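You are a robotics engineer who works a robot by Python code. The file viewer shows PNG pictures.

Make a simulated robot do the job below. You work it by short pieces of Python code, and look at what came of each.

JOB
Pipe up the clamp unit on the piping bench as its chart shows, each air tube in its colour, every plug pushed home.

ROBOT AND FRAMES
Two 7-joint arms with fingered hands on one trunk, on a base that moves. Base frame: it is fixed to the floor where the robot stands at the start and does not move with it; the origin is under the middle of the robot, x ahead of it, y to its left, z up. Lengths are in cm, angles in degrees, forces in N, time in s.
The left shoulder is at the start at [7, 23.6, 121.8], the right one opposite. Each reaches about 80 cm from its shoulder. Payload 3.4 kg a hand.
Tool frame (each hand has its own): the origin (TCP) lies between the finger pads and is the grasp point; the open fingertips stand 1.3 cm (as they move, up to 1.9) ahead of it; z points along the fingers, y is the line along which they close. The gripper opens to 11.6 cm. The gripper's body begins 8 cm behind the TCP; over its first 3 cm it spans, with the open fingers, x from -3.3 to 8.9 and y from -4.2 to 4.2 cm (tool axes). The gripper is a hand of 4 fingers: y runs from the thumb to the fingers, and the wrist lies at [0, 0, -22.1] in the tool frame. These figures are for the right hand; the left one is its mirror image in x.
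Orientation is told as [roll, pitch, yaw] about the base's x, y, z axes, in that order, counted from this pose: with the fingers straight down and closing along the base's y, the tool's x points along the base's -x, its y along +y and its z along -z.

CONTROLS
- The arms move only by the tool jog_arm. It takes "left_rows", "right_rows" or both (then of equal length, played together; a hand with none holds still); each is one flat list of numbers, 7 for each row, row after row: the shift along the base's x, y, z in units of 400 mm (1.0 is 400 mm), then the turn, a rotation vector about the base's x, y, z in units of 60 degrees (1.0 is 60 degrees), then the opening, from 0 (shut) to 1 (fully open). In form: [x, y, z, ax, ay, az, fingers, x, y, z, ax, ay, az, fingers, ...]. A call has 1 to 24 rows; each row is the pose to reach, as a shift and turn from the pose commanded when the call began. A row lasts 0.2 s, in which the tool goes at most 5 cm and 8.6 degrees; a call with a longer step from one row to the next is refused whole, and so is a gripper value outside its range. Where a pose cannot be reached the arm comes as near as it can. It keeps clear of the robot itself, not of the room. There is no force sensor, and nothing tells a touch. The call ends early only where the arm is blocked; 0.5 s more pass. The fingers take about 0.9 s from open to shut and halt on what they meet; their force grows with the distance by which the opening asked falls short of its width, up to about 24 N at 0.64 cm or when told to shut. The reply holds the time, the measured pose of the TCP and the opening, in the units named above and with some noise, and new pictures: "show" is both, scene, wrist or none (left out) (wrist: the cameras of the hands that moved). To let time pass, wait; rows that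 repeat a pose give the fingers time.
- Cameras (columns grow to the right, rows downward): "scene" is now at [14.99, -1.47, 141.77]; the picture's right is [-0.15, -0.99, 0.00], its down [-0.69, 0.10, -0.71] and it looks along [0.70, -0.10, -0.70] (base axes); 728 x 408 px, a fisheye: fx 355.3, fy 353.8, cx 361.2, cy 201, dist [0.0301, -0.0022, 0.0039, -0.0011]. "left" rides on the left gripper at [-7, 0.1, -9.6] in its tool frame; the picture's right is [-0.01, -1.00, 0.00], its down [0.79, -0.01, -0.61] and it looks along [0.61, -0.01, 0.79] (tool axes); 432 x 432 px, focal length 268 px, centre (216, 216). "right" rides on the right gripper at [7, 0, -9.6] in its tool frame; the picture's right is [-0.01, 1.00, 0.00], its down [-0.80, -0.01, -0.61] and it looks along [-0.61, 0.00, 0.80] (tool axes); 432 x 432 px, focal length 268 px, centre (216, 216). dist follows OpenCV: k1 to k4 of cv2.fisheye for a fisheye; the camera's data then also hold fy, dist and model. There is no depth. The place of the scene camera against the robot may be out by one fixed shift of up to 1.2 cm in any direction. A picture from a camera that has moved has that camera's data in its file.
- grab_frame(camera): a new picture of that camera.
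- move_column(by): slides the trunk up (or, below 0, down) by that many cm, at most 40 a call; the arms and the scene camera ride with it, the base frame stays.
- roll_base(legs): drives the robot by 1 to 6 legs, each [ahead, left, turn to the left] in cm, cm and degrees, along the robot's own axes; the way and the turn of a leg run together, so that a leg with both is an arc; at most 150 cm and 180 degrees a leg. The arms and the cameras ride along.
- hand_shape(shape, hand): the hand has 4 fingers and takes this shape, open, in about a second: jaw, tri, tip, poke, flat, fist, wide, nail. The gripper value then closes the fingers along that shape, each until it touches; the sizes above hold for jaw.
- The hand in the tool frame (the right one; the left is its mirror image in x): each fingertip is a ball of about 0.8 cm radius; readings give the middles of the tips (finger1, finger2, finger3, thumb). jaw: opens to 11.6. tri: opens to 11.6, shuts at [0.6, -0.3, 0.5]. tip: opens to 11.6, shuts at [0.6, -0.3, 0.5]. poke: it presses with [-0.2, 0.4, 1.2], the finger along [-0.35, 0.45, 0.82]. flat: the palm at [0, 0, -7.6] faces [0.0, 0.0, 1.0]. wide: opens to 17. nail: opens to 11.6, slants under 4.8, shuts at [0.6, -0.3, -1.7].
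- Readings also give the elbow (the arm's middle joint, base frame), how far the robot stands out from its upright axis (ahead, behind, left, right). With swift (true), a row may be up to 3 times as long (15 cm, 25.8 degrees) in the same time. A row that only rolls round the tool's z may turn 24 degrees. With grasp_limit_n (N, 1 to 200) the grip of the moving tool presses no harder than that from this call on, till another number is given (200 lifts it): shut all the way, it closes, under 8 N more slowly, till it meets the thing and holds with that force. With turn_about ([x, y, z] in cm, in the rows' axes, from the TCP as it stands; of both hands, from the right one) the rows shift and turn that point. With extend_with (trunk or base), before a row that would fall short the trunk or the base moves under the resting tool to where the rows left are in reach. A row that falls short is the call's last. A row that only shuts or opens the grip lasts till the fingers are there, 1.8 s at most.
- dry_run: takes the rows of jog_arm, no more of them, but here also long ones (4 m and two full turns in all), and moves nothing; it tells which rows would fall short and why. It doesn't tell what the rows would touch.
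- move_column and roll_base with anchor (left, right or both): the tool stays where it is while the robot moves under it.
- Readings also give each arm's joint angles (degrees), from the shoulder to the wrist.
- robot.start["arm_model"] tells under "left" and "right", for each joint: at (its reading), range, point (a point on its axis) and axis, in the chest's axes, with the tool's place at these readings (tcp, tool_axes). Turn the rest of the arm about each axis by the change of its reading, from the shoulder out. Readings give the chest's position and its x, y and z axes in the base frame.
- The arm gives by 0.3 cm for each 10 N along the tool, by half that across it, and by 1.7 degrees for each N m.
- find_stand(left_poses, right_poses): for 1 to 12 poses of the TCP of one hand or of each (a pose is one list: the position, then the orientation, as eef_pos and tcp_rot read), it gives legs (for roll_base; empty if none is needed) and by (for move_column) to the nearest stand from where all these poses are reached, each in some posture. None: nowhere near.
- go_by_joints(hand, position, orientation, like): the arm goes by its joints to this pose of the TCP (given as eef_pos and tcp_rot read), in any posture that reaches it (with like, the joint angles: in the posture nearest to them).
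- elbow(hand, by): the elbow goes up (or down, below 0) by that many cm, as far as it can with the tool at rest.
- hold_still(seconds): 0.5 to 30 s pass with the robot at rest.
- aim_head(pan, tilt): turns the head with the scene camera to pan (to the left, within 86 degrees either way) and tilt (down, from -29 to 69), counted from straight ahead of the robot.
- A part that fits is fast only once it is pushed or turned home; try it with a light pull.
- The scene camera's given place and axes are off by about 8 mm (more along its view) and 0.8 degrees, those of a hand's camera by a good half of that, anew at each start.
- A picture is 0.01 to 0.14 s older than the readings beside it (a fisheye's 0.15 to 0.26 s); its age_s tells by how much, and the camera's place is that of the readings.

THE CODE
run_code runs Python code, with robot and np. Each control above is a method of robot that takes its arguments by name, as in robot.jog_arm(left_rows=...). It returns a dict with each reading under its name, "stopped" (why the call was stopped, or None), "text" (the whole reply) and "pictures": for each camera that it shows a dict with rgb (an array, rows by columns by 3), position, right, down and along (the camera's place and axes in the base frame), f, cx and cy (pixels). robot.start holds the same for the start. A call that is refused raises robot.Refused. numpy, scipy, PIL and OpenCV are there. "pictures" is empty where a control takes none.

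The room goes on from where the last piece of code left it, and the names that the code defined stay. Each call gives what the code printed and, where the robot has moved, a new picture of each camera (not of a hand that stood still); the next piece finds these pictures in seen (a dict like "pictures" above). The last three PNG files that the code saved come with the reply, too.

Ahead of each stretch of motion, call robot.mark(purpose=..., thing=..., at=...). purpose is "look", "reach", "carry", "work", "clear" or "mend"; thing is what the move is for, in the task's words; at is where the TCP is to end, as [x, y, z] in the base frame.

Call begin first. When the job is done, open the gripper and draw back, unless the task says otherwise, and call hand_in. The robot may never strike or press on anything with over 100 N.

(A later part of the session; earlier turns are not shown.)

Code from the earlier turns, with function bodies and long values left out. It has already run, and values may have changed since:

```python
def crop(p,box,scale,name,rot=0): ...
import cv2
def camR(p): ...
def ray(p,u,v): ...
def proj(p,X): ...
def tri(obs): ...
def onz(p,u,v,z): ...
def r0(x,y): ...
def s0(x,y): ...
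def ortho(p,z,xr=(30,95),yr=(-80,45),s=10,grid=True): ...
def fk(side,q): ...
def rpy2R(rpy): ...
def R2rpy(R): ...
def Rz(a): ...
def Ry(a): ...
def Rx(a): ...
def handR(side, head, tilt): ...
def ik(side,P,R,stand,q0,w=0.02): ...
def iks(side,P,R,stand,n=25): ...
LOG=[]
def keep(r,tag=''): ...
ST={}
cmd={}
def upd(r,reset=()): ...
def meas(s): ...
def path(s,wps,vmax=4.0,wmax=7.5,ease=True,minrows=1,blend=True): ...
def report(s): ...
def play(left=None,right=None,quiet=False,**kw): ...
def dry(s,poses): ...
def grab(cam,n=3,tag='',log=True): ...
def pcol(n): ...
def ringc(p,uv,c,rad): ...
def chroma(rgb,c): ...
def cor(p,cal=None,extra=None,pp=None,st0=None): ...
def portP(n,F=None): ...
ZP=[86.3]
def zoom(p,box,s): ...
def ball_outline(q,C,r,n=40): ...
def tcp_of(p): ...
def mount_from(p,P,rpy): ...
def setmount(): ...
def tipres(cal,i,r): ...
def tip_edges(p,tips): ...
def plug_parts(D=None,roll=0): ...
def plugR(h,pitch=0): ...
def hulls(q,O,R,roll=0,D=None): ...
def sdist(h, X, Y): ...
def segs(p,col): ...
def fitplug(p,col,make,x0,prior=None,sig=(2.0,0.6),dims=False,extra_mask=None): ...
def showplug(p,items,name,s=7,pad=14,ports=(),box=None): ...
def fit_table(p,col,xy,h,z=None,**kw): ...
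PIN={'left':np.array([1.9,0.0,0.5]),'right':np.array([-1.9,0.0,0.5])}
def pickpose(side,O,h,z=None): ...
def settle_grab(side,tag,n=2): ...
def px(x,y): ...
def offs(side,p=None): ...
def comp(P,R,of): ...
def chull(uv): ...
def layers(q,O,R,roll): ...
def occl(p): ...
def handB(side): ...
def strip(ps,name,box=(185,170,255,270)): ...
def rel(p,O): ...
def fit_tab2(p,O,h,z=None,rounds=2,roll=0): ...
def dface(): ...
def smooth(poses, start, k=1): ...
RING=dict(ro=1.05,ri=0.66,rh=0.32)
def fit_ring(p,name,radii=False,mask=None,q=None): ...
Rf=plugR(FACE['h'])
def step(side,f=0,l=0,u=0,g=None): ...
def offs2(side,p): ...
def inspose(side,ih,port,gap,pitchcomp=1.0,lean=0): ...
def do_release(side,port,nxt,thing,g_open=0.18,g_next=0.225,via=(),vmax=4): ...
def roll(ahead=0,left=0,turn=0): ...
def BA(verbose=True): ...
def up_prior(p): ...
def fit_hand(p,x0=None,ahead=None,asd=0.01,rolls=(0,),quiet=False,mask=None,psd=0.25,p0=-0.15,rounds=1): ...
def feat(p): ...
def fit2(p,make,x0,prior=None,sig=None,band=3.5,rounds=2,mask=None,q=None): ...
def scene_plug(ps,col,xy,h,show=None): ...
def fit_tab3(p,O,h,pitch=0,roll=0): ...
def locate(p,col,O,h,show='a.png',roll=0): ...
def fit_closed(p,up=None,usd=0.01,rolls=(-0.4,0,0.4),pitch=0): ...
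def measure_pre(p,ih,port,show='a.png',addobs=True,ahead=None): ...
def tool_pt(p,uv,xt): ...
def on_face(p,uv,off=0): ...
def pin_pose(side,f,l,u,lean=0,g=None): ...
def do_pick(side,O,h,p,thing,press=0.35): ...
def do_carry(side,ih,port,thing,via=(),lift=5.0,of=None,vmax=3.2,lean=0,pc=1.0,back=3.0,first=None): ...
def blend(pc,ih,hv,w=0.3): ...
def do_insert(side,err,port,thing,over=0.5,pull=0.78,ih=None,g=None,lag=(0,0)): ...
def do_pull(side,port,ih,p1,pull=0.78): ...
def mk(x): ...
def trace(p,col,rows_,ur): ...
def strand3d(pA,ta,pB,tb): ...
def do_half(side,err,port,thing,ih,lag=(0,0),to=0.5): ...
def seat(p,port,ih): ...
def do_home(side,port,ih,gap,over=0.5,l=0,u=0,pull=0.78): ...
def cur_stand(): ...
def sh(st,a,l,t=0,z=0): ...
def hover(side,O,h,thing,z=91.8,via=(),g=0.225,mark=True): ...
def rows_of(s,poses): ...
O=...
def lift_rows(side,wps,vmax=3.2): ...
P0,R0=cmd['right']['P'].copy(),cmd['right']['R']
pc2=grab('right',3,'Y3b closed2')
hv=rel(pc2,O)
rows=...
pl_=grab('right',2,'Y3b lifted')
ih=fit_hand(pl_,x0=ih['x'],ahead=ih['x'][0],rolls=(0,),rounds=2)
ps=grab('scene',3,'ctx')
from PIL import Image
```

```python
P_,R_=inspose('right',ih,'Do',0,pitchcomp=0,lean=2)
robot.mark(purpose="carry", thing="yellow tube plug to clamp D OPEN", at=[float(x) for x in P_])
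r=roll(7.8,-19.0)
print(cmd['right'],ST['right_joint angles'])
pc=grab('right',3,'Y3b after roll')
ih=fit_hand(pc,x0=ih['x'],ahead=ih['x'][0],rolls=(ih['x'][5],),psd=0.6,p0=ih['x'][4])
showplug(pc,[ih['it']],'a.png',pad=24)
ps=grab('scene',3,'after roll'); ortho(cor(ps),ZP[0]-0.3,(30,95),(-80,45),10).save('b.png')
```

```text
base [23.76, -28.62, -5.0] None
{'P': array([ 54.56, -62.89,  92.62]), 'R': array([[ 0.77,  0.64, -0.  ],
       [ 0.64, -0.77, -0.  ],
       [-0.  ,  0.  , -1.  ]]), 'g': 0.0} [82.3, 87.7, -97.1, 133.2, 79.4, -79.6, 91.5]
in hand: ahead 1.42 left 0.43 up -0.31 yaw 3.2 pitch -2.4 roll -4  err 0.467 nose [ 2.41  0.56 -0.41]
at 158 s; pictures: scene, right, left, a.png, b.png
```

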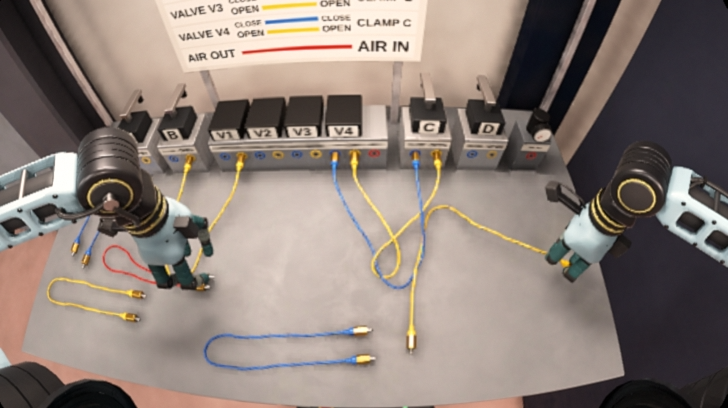

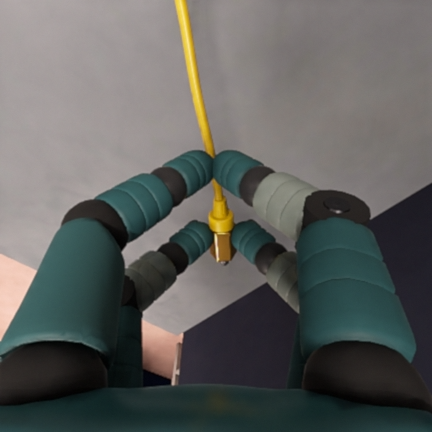

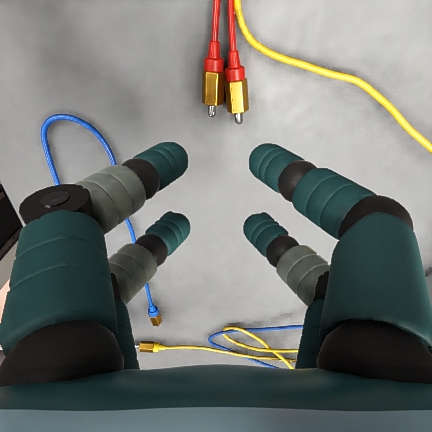

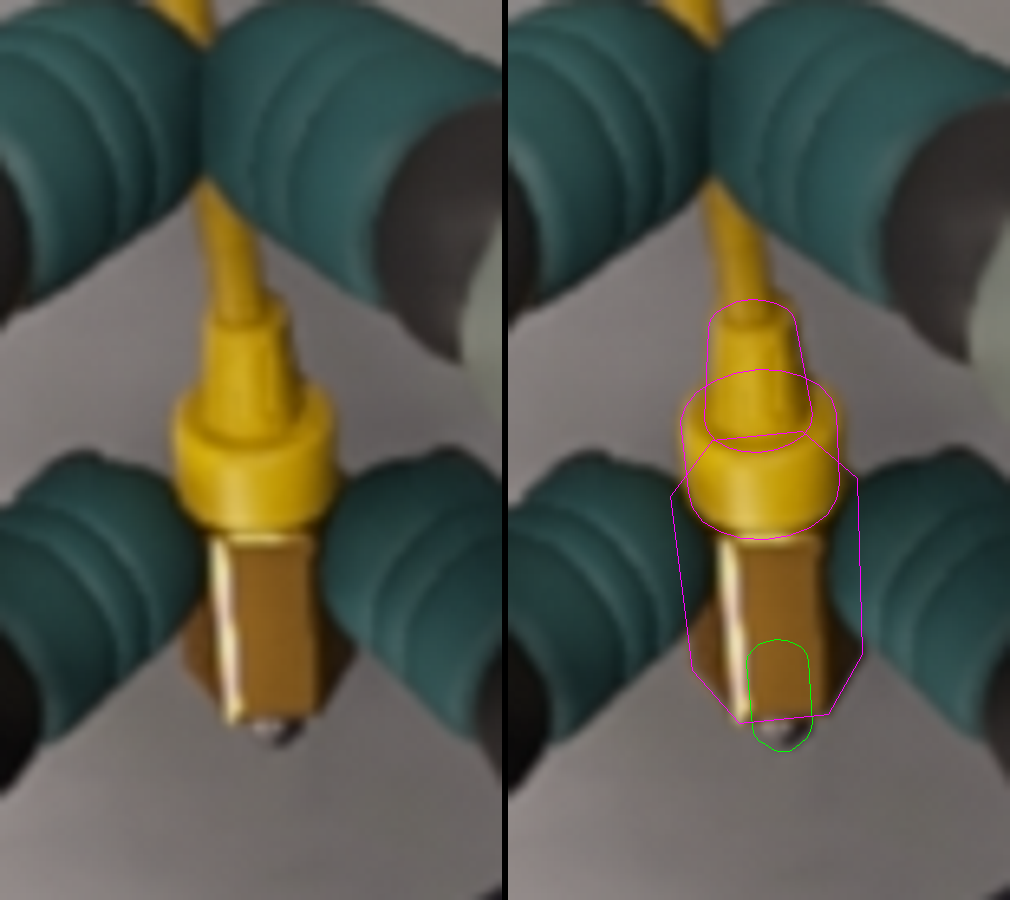

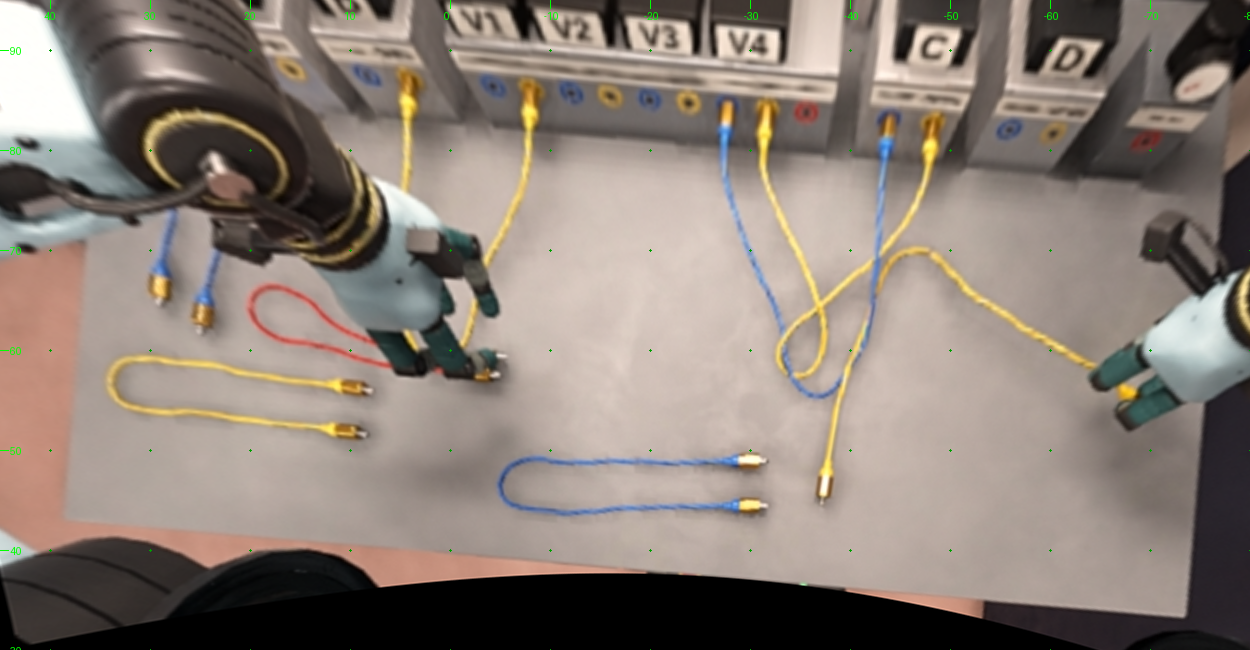

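```python
P0,R0=cmd['right']['P'].copy(),cmd['right']['R']
first=[(P0+[0.3,0.1,0.05],Rz(3)@R0,0.0)]
via=[(np.array([58,-62,93.]),handR('right',-85,0),0.0),(np.array([64,-59.5,93.]),handR('right',-30,0),0.0)]
p=do_carry('right',ih,'Do','yellow tube plug to clamp D OPEN',via=via,lift=0,lean=2,pc=0,first=first)
if p is not None:
    ih2,err=measure_pre(p,ih,'Do')
```

```text
right t=163.6 P=[ 72.41 -57.41  91.69] dP=[0.02 0.19 0.04] dR=[ 0.09 -0.02  0.02] open=0.0 q=[83.5, 51.1, -95.2, 94.4, 83.6, -78.4, -42.8]
tips [[1.93, 0.79, 0.55], [-1.92, 1.75, 0.39], [-1.85, -0.69, 0.4], [1.9, -0.59, 0.48]]
    [ 1.42  0.46 -0.32  0.32 -0.61 -0.12] 0.356
    [ 1.42  0.46 -0.32  0.32 -0.6  -0.11] 0.356
in hand: ahead 1.42 left 0.46 up -0.32 yaw 3.2 pitch -6.0 roll -3  err 0.356 nose [ 2.41  0.6  -0.57]
ring off [0.07 0.04] fit 0.26 nose rel port (fwd,left,up) [-1.36  0.22 -0.02] plug yaw/pitch vs face [ 0.08 -3.88]
at 164 s; pictures: scene, right, a.png
```

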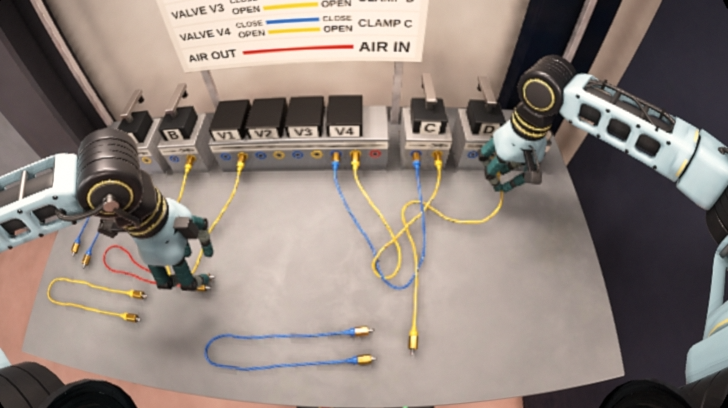

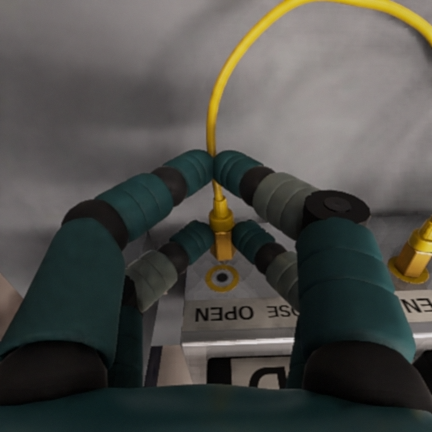

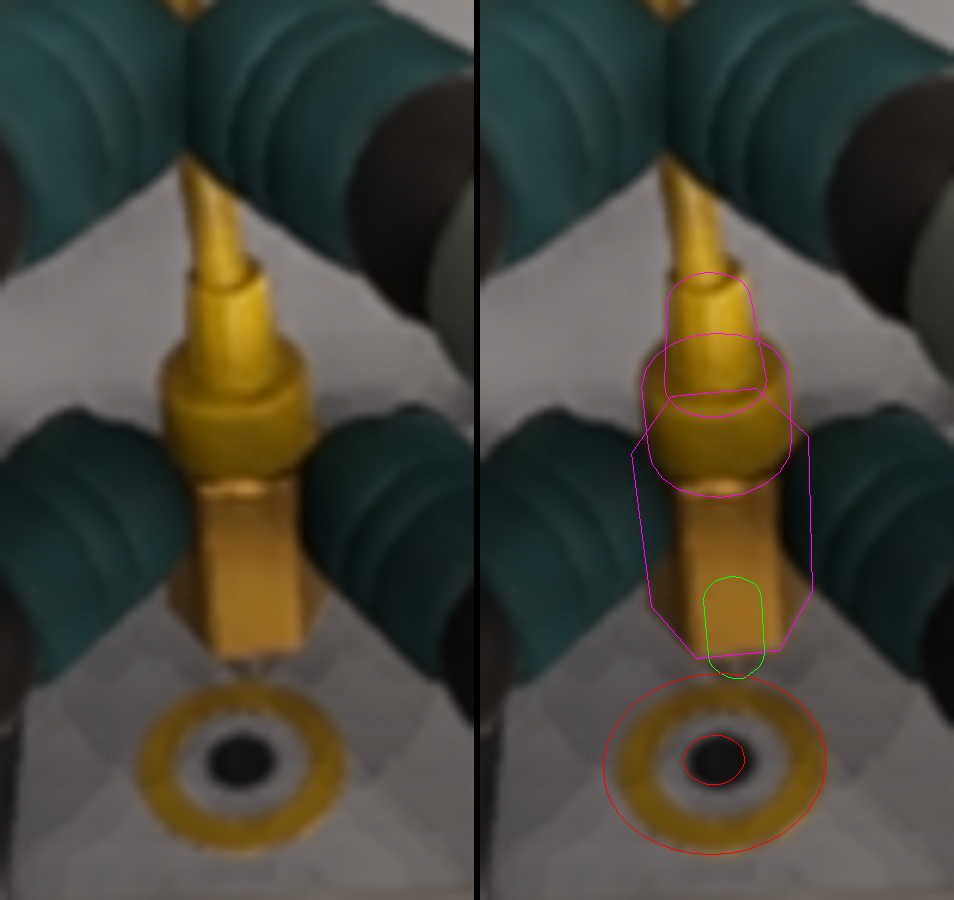

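```python
p1,i3,gap=do_half('right',err,'Do','yellow tube plug into clamp D OPEN',ih2,lag=(-0.02,-0.05))
strip([p,p1],'a.png',box=(175,180,255,310))
```

```text
right t=165.0 P=[ 74.   -57.88  91.52] dP=[-0.17  0.12  0.19] dR=[ 0.07 -0.01  0.14] open=0.0 q=[82.8, 50.7, -95.1, 93.1, 80.6, -75.3, -43.1]
in hand: ahead 1.42 left 0.49 up -0.51 yaw 4.2 pitch -2.2 roll -4  err 0.363 nose [ 2.42  0.67 -0.6 ]
gap 0.89 O rel port [-0.71  0.04 -0.03] change in hand [ 0.    0.03 -0.19  0.1   0.39]
at 165 s; pictures: scene, right, a.png
```

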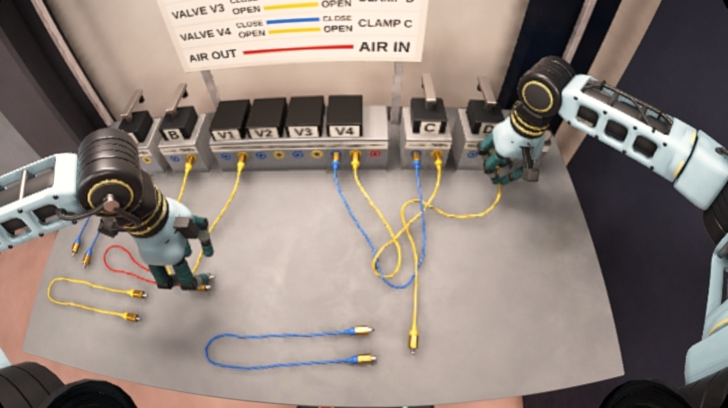

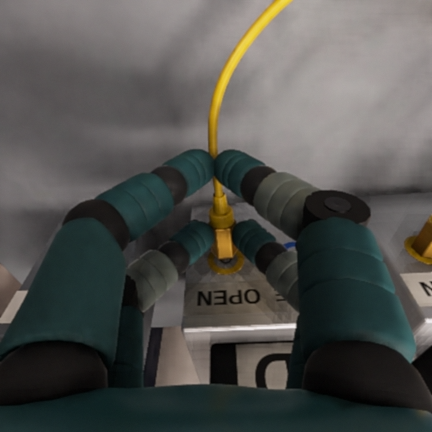

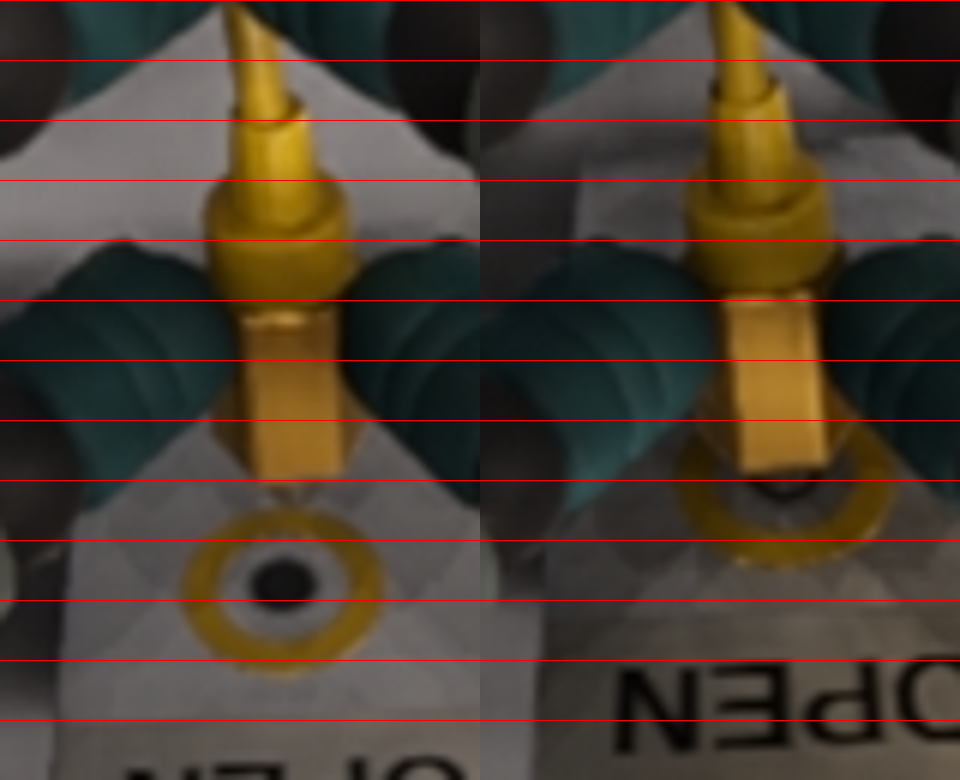

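```python
print(RING, PIN)
print(ST['right_fingertips'])
p1b=grab('right',6,'Do half b')
ia=fit_hand(p1b,x0=ih2['x'],ahead=1.22,rolls=(ih2['x'][5],),psd=2,p0=0)
q=cor(p1b); m=np.zeros((432,432),np.uint8)
for h_ in hulls(q,*ia['it']).values(): cv2.fillConvexPoly(m,np.round(h_).astype(np.int32),1)
m=cv2.dilate(m,np.ones((3,3),np.uint8))>0
uv,x,e=fit_ring(p1b,'Do',mask=m); print(uv,x,e, proj(q,portP('Do')))
o,dv=ray(q,*uv); C=portP('Do'); Q=o+dv*((C-o)@dv)
print('nose',(ia['O']+ia['R'][:,0]-Q)@Rf,'O',(ia['O']-Q)@Rf)
im=p1b['rgb'][200:290,190:260].astype(float); im=np.clip((im/255)**0.6*255*1.2,0,255).astype(np.uint8)
im0=p['rgb'][210:300,190:260].astype(float); im0=np.clip((im0/255)**0.6*255*1.2,0,255).astype(np.uint8)
Image.fromarray(np.hstack([im0,im])).resize((1400,900),Image.BICUBIC).save('b.png')
showplug(p1b,[ia['it']],'a.png',ports=['Do'],pad=20)
```

```text
{'ro': 1.01, 'ri': 0.68, 'rh': 0.32} {'left': array([1.9, 0. , 0.5]), 'right': array([-1.9,  0. ,  0.5])}
[[1.93, 0.79, 0.55], [-1.92, 1.75, 0.39], [-1.85, -0.69, 0.4], [1.87, -0.54, 0.61]]
in hand: ahead 1.22 left 0.49 up -0.28 yaw 3.9 pitch -5.7 roll -4  err 0.375 nose [ 2.21  0.65 -0.51]
[225.2  258.73] [ 0.06  0.06  0.    0.   -0.  ] 0.369005605407195 [224.19 257.89]
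nose [ 0.03 -0.    0.08] O [-0.97 -0.02  0.07]
at 165 s; pictures: b.png, a.png
```

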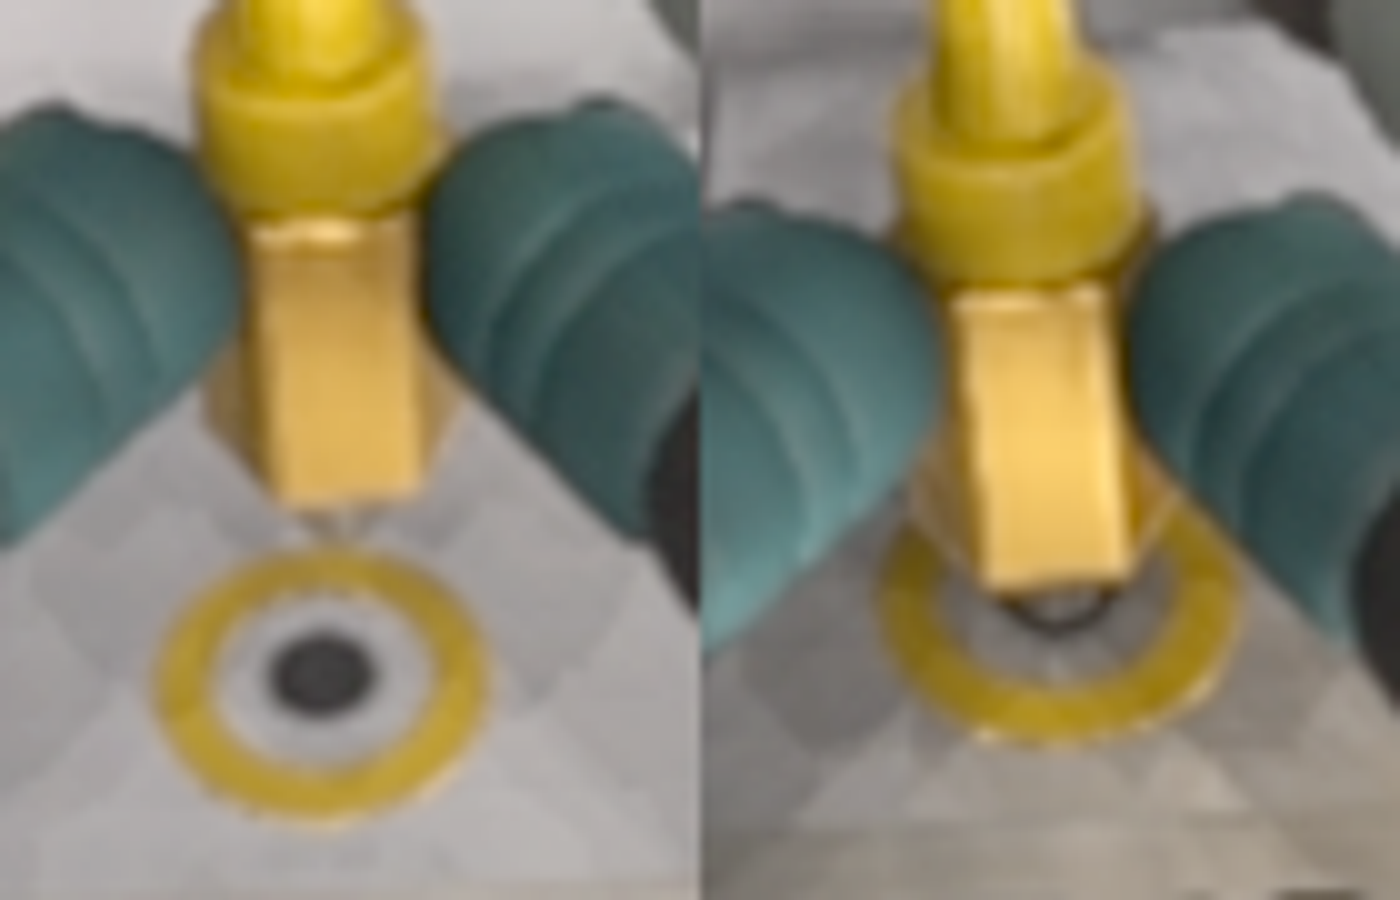

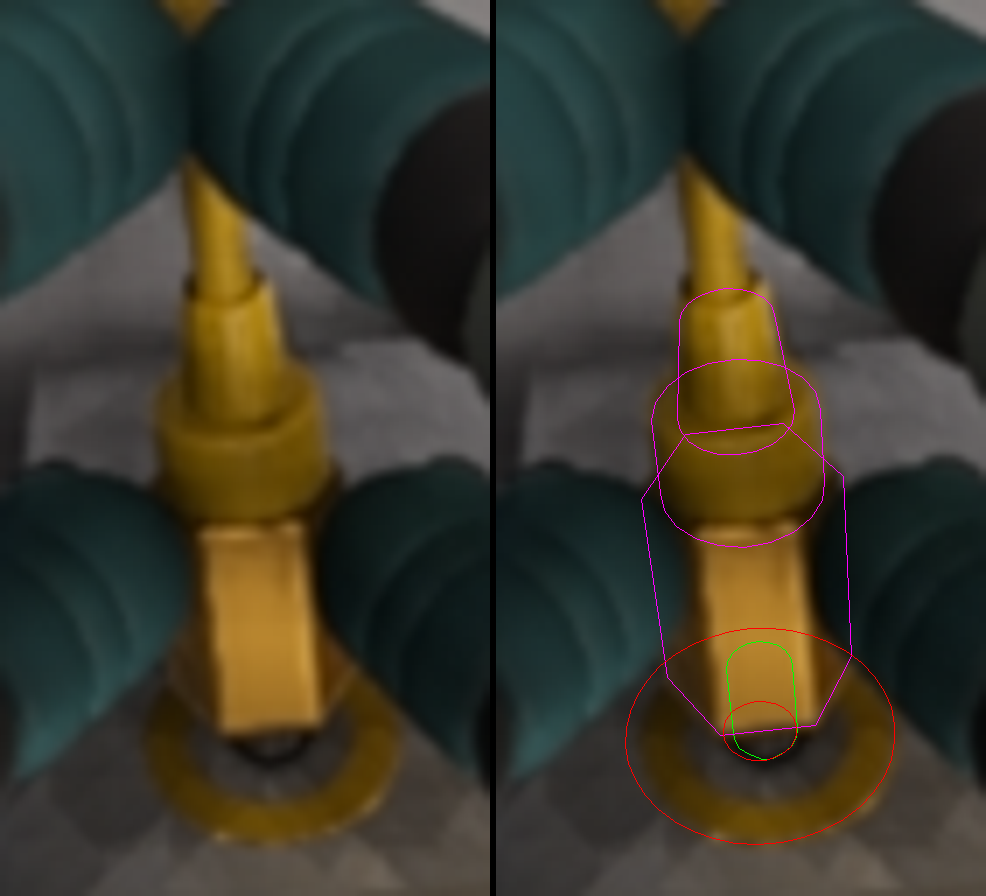

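```python
print([(q['id'],q['cam'][0],q['tag']) for q in LOG if 'half' in q['tag'] or 'pre' in q['tag']])
hs=[q for q in LOG if 'half' in q['tag'] and q['cam']=='right']
def tile(q,box=(190,190,260,295),s=5):
    im=q['rgb'][box[1]:box[3],box[0]:box[2]].astype(float); im=np.clip((im/255)**0.6*255*1.15,0,255).astype(np.uint8)
    return np.array(Image.fromarray(im).resize((im.shape[1]*s,im.shape[0]*s),Image.BICUBIC))
rows_=[]
for q in hs[-5:-1]:
    pre=[u for u in LOG[:q['id']] if 'pre' in u['tag'] and u['cam']=='right'][-1]
    rows_.append(np.vstack([tile(pre),tile(q)])); print(pre['tag'],q['tag'],q['tips'].tolist())
Image.fromarray(np.hstack(rows_)).save('a.png')
```

```text
[(19, 'l', 'Bo pre'), (20, 's', 'Bo pre'), (21, 'l', 'Bo half'), (29, 'l', 'V1o pre'), (40, 'r', 'Co pre'), (47, 'r', 'Cc pre'), (55, 'r', 'V4o pre'), (64, 'r', 'V4c pre'), (74, 'r', 'V4c pre'), (75, 'r', 'V4c half'), (87, 'r', 'Do pre'), (88, 'r', 'Do half'), (89, 'r', 'Do half b')]
V4c pre V4c half [[1.89, 0.77, 0.59], [-1.91, 1.25, 0.36], [-1.88, -1.06, 0.31], [1.82, -0.71, 0.62]]
Do pre Do half [[1.93, 0.79, 0.55], [-1.92, 1.75, 0.39], [-1.85, -0.69, 0.4], [1.87, -0.54, 0.61]]
at 165 s; pictures: a.png
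```

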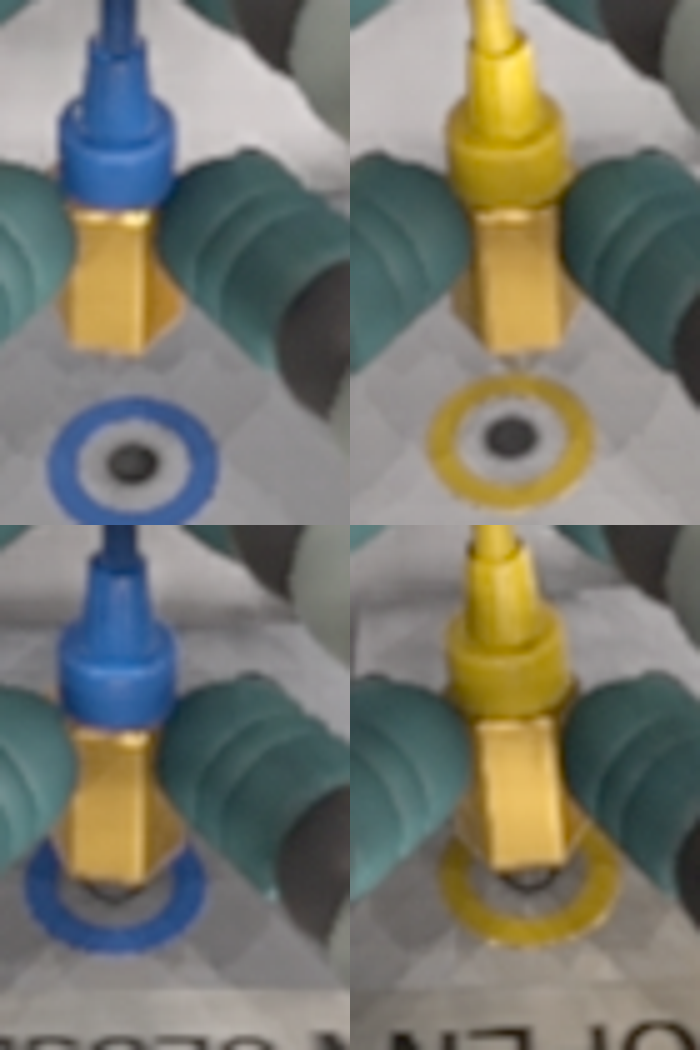

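```python
play(right=[step('right',0.15,0,0.04),step('right',0.35,0,0.04)])
p2=grab('right',4,'Do half c')
g2,it=seat(p2,'Do',ia); print('gap',g2, ST['right_fingertips'])
ib=fit_hand(p2,x0=ia['x'],ahead=1.3,rolls=(ia['x'][5],),psd=2,p0=0)
Image.fromarray(np.hstack([tile(p,s=6),tile(p1b,s=6),tile(p2,s=6)])).save('a.png')
```

```text
right t=165.9 P=[ 74.14 -57.88  91.57] dP=[-0.38  0.15  0.2 ] dR=[-0.01  0.1   0.13] open=0.0 q=[82.8, 50.2, -94.9, 92.2, 80.8, -75.5, -43.5]
gap 0.7300000000000009 [[1.93, 0.79, 0.55], [-1.92, 1.75, 0.39], [-1.85, -0.69, 0.4], [1.87, -0.54, 0.61]]
in hand: ahead 1.30 left 0.49 up -0.48 yaw 4.0 pitch -2.7 roll -3  err 0.358 nose [ 2.29  0.65 -0.59]
at 166 s; pictures: scene, a.png
```

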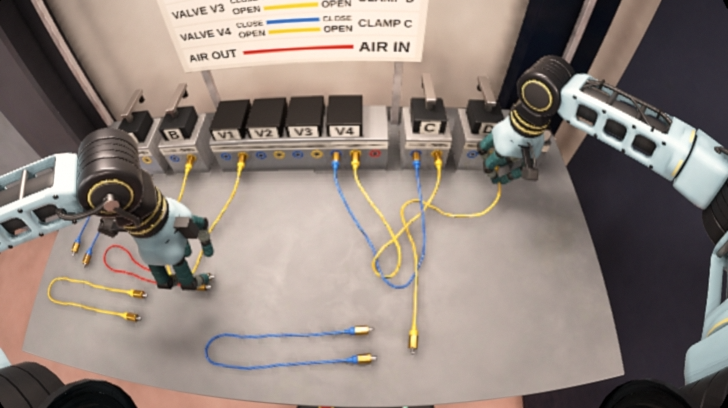

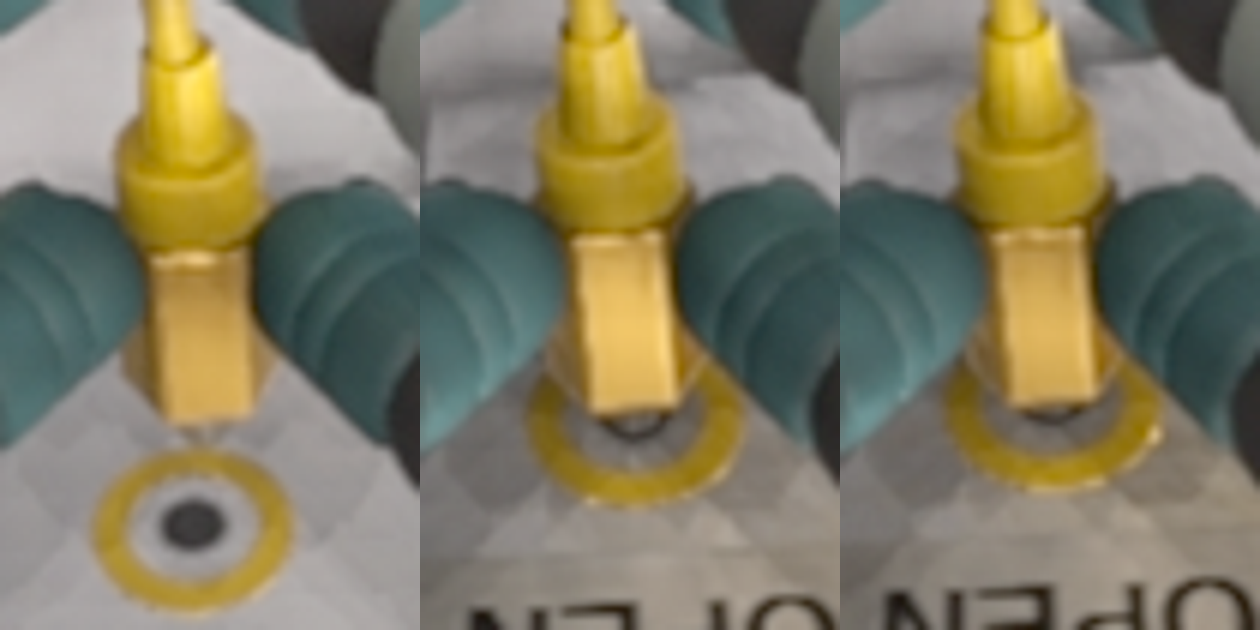

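```python
for q in LOG[40:]:
    t=q['tag'].split(' ')
    if q['cam']=='right' and t[0] in ('V4c','Do','Co','Cc','V4o') and t[1] in('half','home','pull','pushed','in'):
        P_,R_=tcp_of(q); 
        try:
            i_=fit_hand(q,x0=[1.4,0.1 if t[0]!='Do' else 0.49,-0.3,0,0,0],ahead=1.4,rolls=(0,),psd=1,p0=0,quiet=True,rounds=2)
            g_,_=seat(q,t[0],i_)
        except Exception as e: g_=-9
        print(q['id'],q['tag'],'pin',(P_+R_@PIN['right']-portP(t[0]))@Rf,'gap %.2f'%g_, i_['x'])
print([(q['id'],q['tag']) for q in LOG[38:]])
```

```text
41 Co home pin [-1.07  0.15  0.2 ] gap -0.25 [ 1.4  -0.08 -0.22 -0.03  1.55  0.27]
42 Co pull pin [-1.15  0.16  0.17] gap -0.02 [ 1.4  -0.08 -0.37 -0.03 -0.03  0.3 ]
48 Cc home pin [-1.34  0.08 -0.03] gap 0.19 [ 1.4  -0.02 -0.11 -0.26  0.33  0.18]
51 Cc pull pin [-1.19  0.07  0.02] gap -0.09 [ 1.4  -0.08 -0.1  -0.26 -0.29  0.18]
56 V4o home pin [-1.3   0.08  0.42] gap 0.33 [ 1.39 -0.02 -0.5  -0.39  0.46  0.03]
59 V4o pull pin [-1.15  0.05  0.23] gap 0.03 [ 1.4   0.04 -0.24 -0.11  0.83  0.13]
65 V4c home pin [-1.04  0.1   0.5 ] gap 0.42 [ 1.4   0.07 -0.28 -0.4  -1.    0.32]
75 V4c half pin [-2.18 -0.02  0.4 ] gap 0.72 [ 1.4  -0.01 -0.33 -0.2   0.1   0.16]
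76 V4c home pin [-1.42  0.04  0.54] gap 0.00 [ 1.4  -0.04 -0.46 -0.25 -0.15  0.11]
77 V4c pull pin [-1.47  0.04  0.35] gap 0.00 [ 1.4  -0.04 -0.36 -0.23 -0.03  0.12]
88 Do half pin [-2.21 -0.48  0.39] gap 0.88 [ 1.4   0.49 -0.54  0.47  0.09 -0.09]
89 Do half b pin [-2.21 -0.48  0.39] gap 0.88 [ 1.4   0.49 -0.53  0.47  0.08 -0.09]
90 Do half c pin [-1.96 -0.55  0.38] gap 0.73 [ 1.4   0.49 -0.61  0.43 -0.03 -0.09]
[(38, 'yellow air tube plug (right pile) near'), (39, 'yellow air tube plug (right pile) closed'), (40, 'Co pre'), (41, 'Co home'), (42, 'Co pull'), (43, 'Co in'), (44, 'Co released'), (45, 'B4a near2'), (46, 'blue air tube plug (right pile) closed'), (47, 'Cc pre'), (48, 'Cc home'), (49, 'Cc in'), (50, 'Cc home2'), (51, 'Cc pull'), (52, 'Cc released'), (53, 'Y4b near'), (54, 'second plug of the yellow air tube closed'), (55, 'V4o pre'), (56, 'V4o home'), (57, 'V4o in'), (58, 'V4o home2'), (59, 'V4o pull'), (60, 'V4o in2'), (61, 'V4o released'), (62, 'B4b near'), (63, 'second plug of the blue air tube closed'), (64, 'V4c pre'), (65, 'V4c home'), (66, 'V4c in'), (67, 'B4b laid'), (68, 'B4b dropped'), (69, 'B4b dropped'), (70, 'B4b sweep start'), (71, 'B4b gathered'), (72, 'B4b aligned'), (73, 'B4b closed2'), (74, 'V4c pre'), (75, 'V4c half'), (76, 'V4c home'), (77, 'V4c pull'), (78, 'V4c released'), (79, 'tilt57'), (80, 'yellow air tube plug (front right) near'), (81, 'yellow air tube plug (front right) closed'), (82, 'Y3b closed2'), (83, 'Y3b lifted'), (84, 'ctx'), (85, 'Y3b after roll'), (86, 'after roll'), (87, 'Do pre'), (88, 'Do half'), (89, 'Do half b'), (90, 'Do half c')]
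at 166 s; pictures: none, as the robot has not moved
```

```python
ib=fit_hand(p2,x0=ib['x'],ahead=1.22,rolls=(ib['x'][5],),psd=2,p0=0)
ok=do_home('right','Do',ib,g2,over=0.32,l=-0.03,u=-0.05,pull=0.75); print(ok, ST['right_fingertips'])
```

```text
in hand: ahead 1.22 left 0.50 up -0.41 yaw 4.1 pitch -2.4 roll -3  err 0.361 nose [ 2.22  0.66 -0.5 ]
right t=166.8 P=[ 75.16 -57.84  91.74] dP=[-0.4   0.31  0.42] dR=[-0.    0.2   0.03] open=0.0 q=[82.8, 48.4, -94.5, 89.1, 81.3, -75.7, -44.9]
gap when pushed 0.19 pin [-0.91 -0.56  0.54]
NOT HOME
False [[1.86, 0.71, 0.46], [-1.92, 1.75, 0.39], [-1.85, -0.69, 0.4], [1.91, -0.38, 0.43]]
at 167 s; pictures: scene, right, a.png
```

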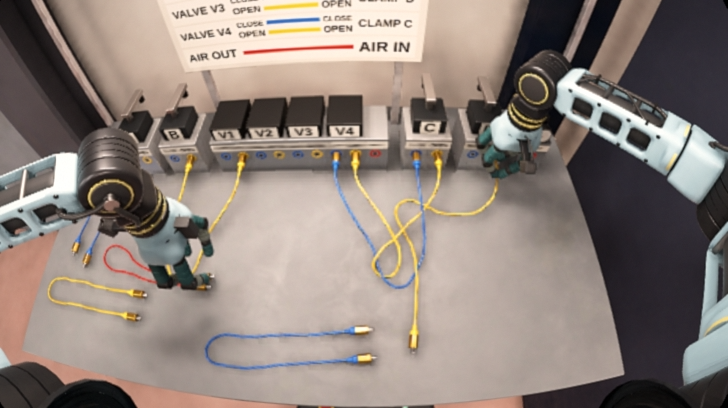

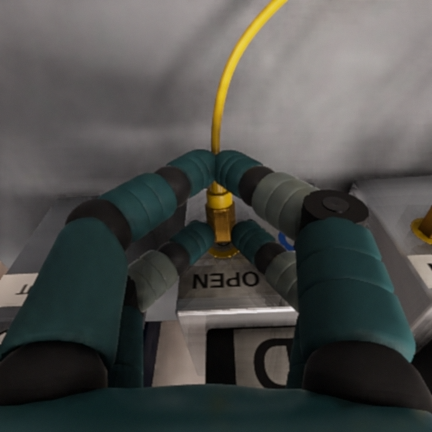

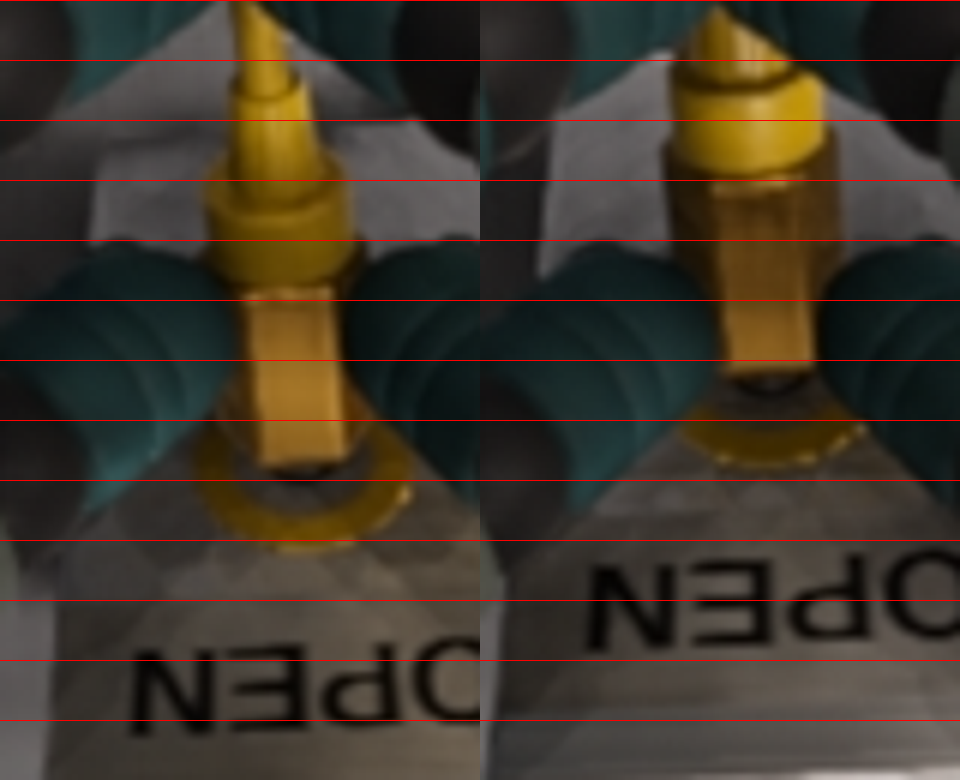

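```python
p3=grab('right',8,'Do blocked')
ic=fit_hand(p3,x0=[0.2,0.5,-0.5,0.3,-0.3,-0.1],ahead=0.2,rolls=(-0.1,),psd=2,p0=0,rounds=2)
for ah in (0.0,0.4):
    fit_hand(p3,x0=[ah,0.5,-0.5-(ah-0.2),0.3,-0.3,-0.1],ahead=ah,rolls=(-0.1,),psd=2,p0=0,rounds=2)
print((ic['O']-portP('Do'))@Rf)
showplug(p3,[ic['it']],'a.png',ports=['Do'],pad=22)
b=(190,170,260,285)
Image.fromarray(np.vstack([np.hstack([tile(LOG[i],b,4) for i in (64,65,66,75,76)]),np.hstack([tile(LOG[i],b,4) for i in (87,89,90,p3['id'],55)])])).save('b.png')
ps=grab('scene',6,'Do blocked'); u,v=proj(cor(ps),portP('Do')); print(u,v)
crop(ps,(int(u)-45,int(v)-30,int(u)+45,int(v)+45),10,'c.png')
```

```text
in hand: ahead 0.20 left 0.44 up -0.49 yaw 3.1 pitch 3.1 roll -4  err 0.357 nose [ 1.2   0.51 -0.42]
in hand: ahead 0.01 left 0.45 up -0.29 yaw 3.0 pitch 1.1 roll -4  err 0.369 nose [ 1.    0.5  -0.27]
in hand: ahead 0.40 left 0.44 up -0.70 yaw 3.4 pitch 5.2 roll -3  err 0.354 nose [ 1.39  0.52 -0.58]
[-0.64 -0.13  0.09]
491.49968355591875 154.00937272265006
at 175 s; pictures: a.png, b.png, c.png
```

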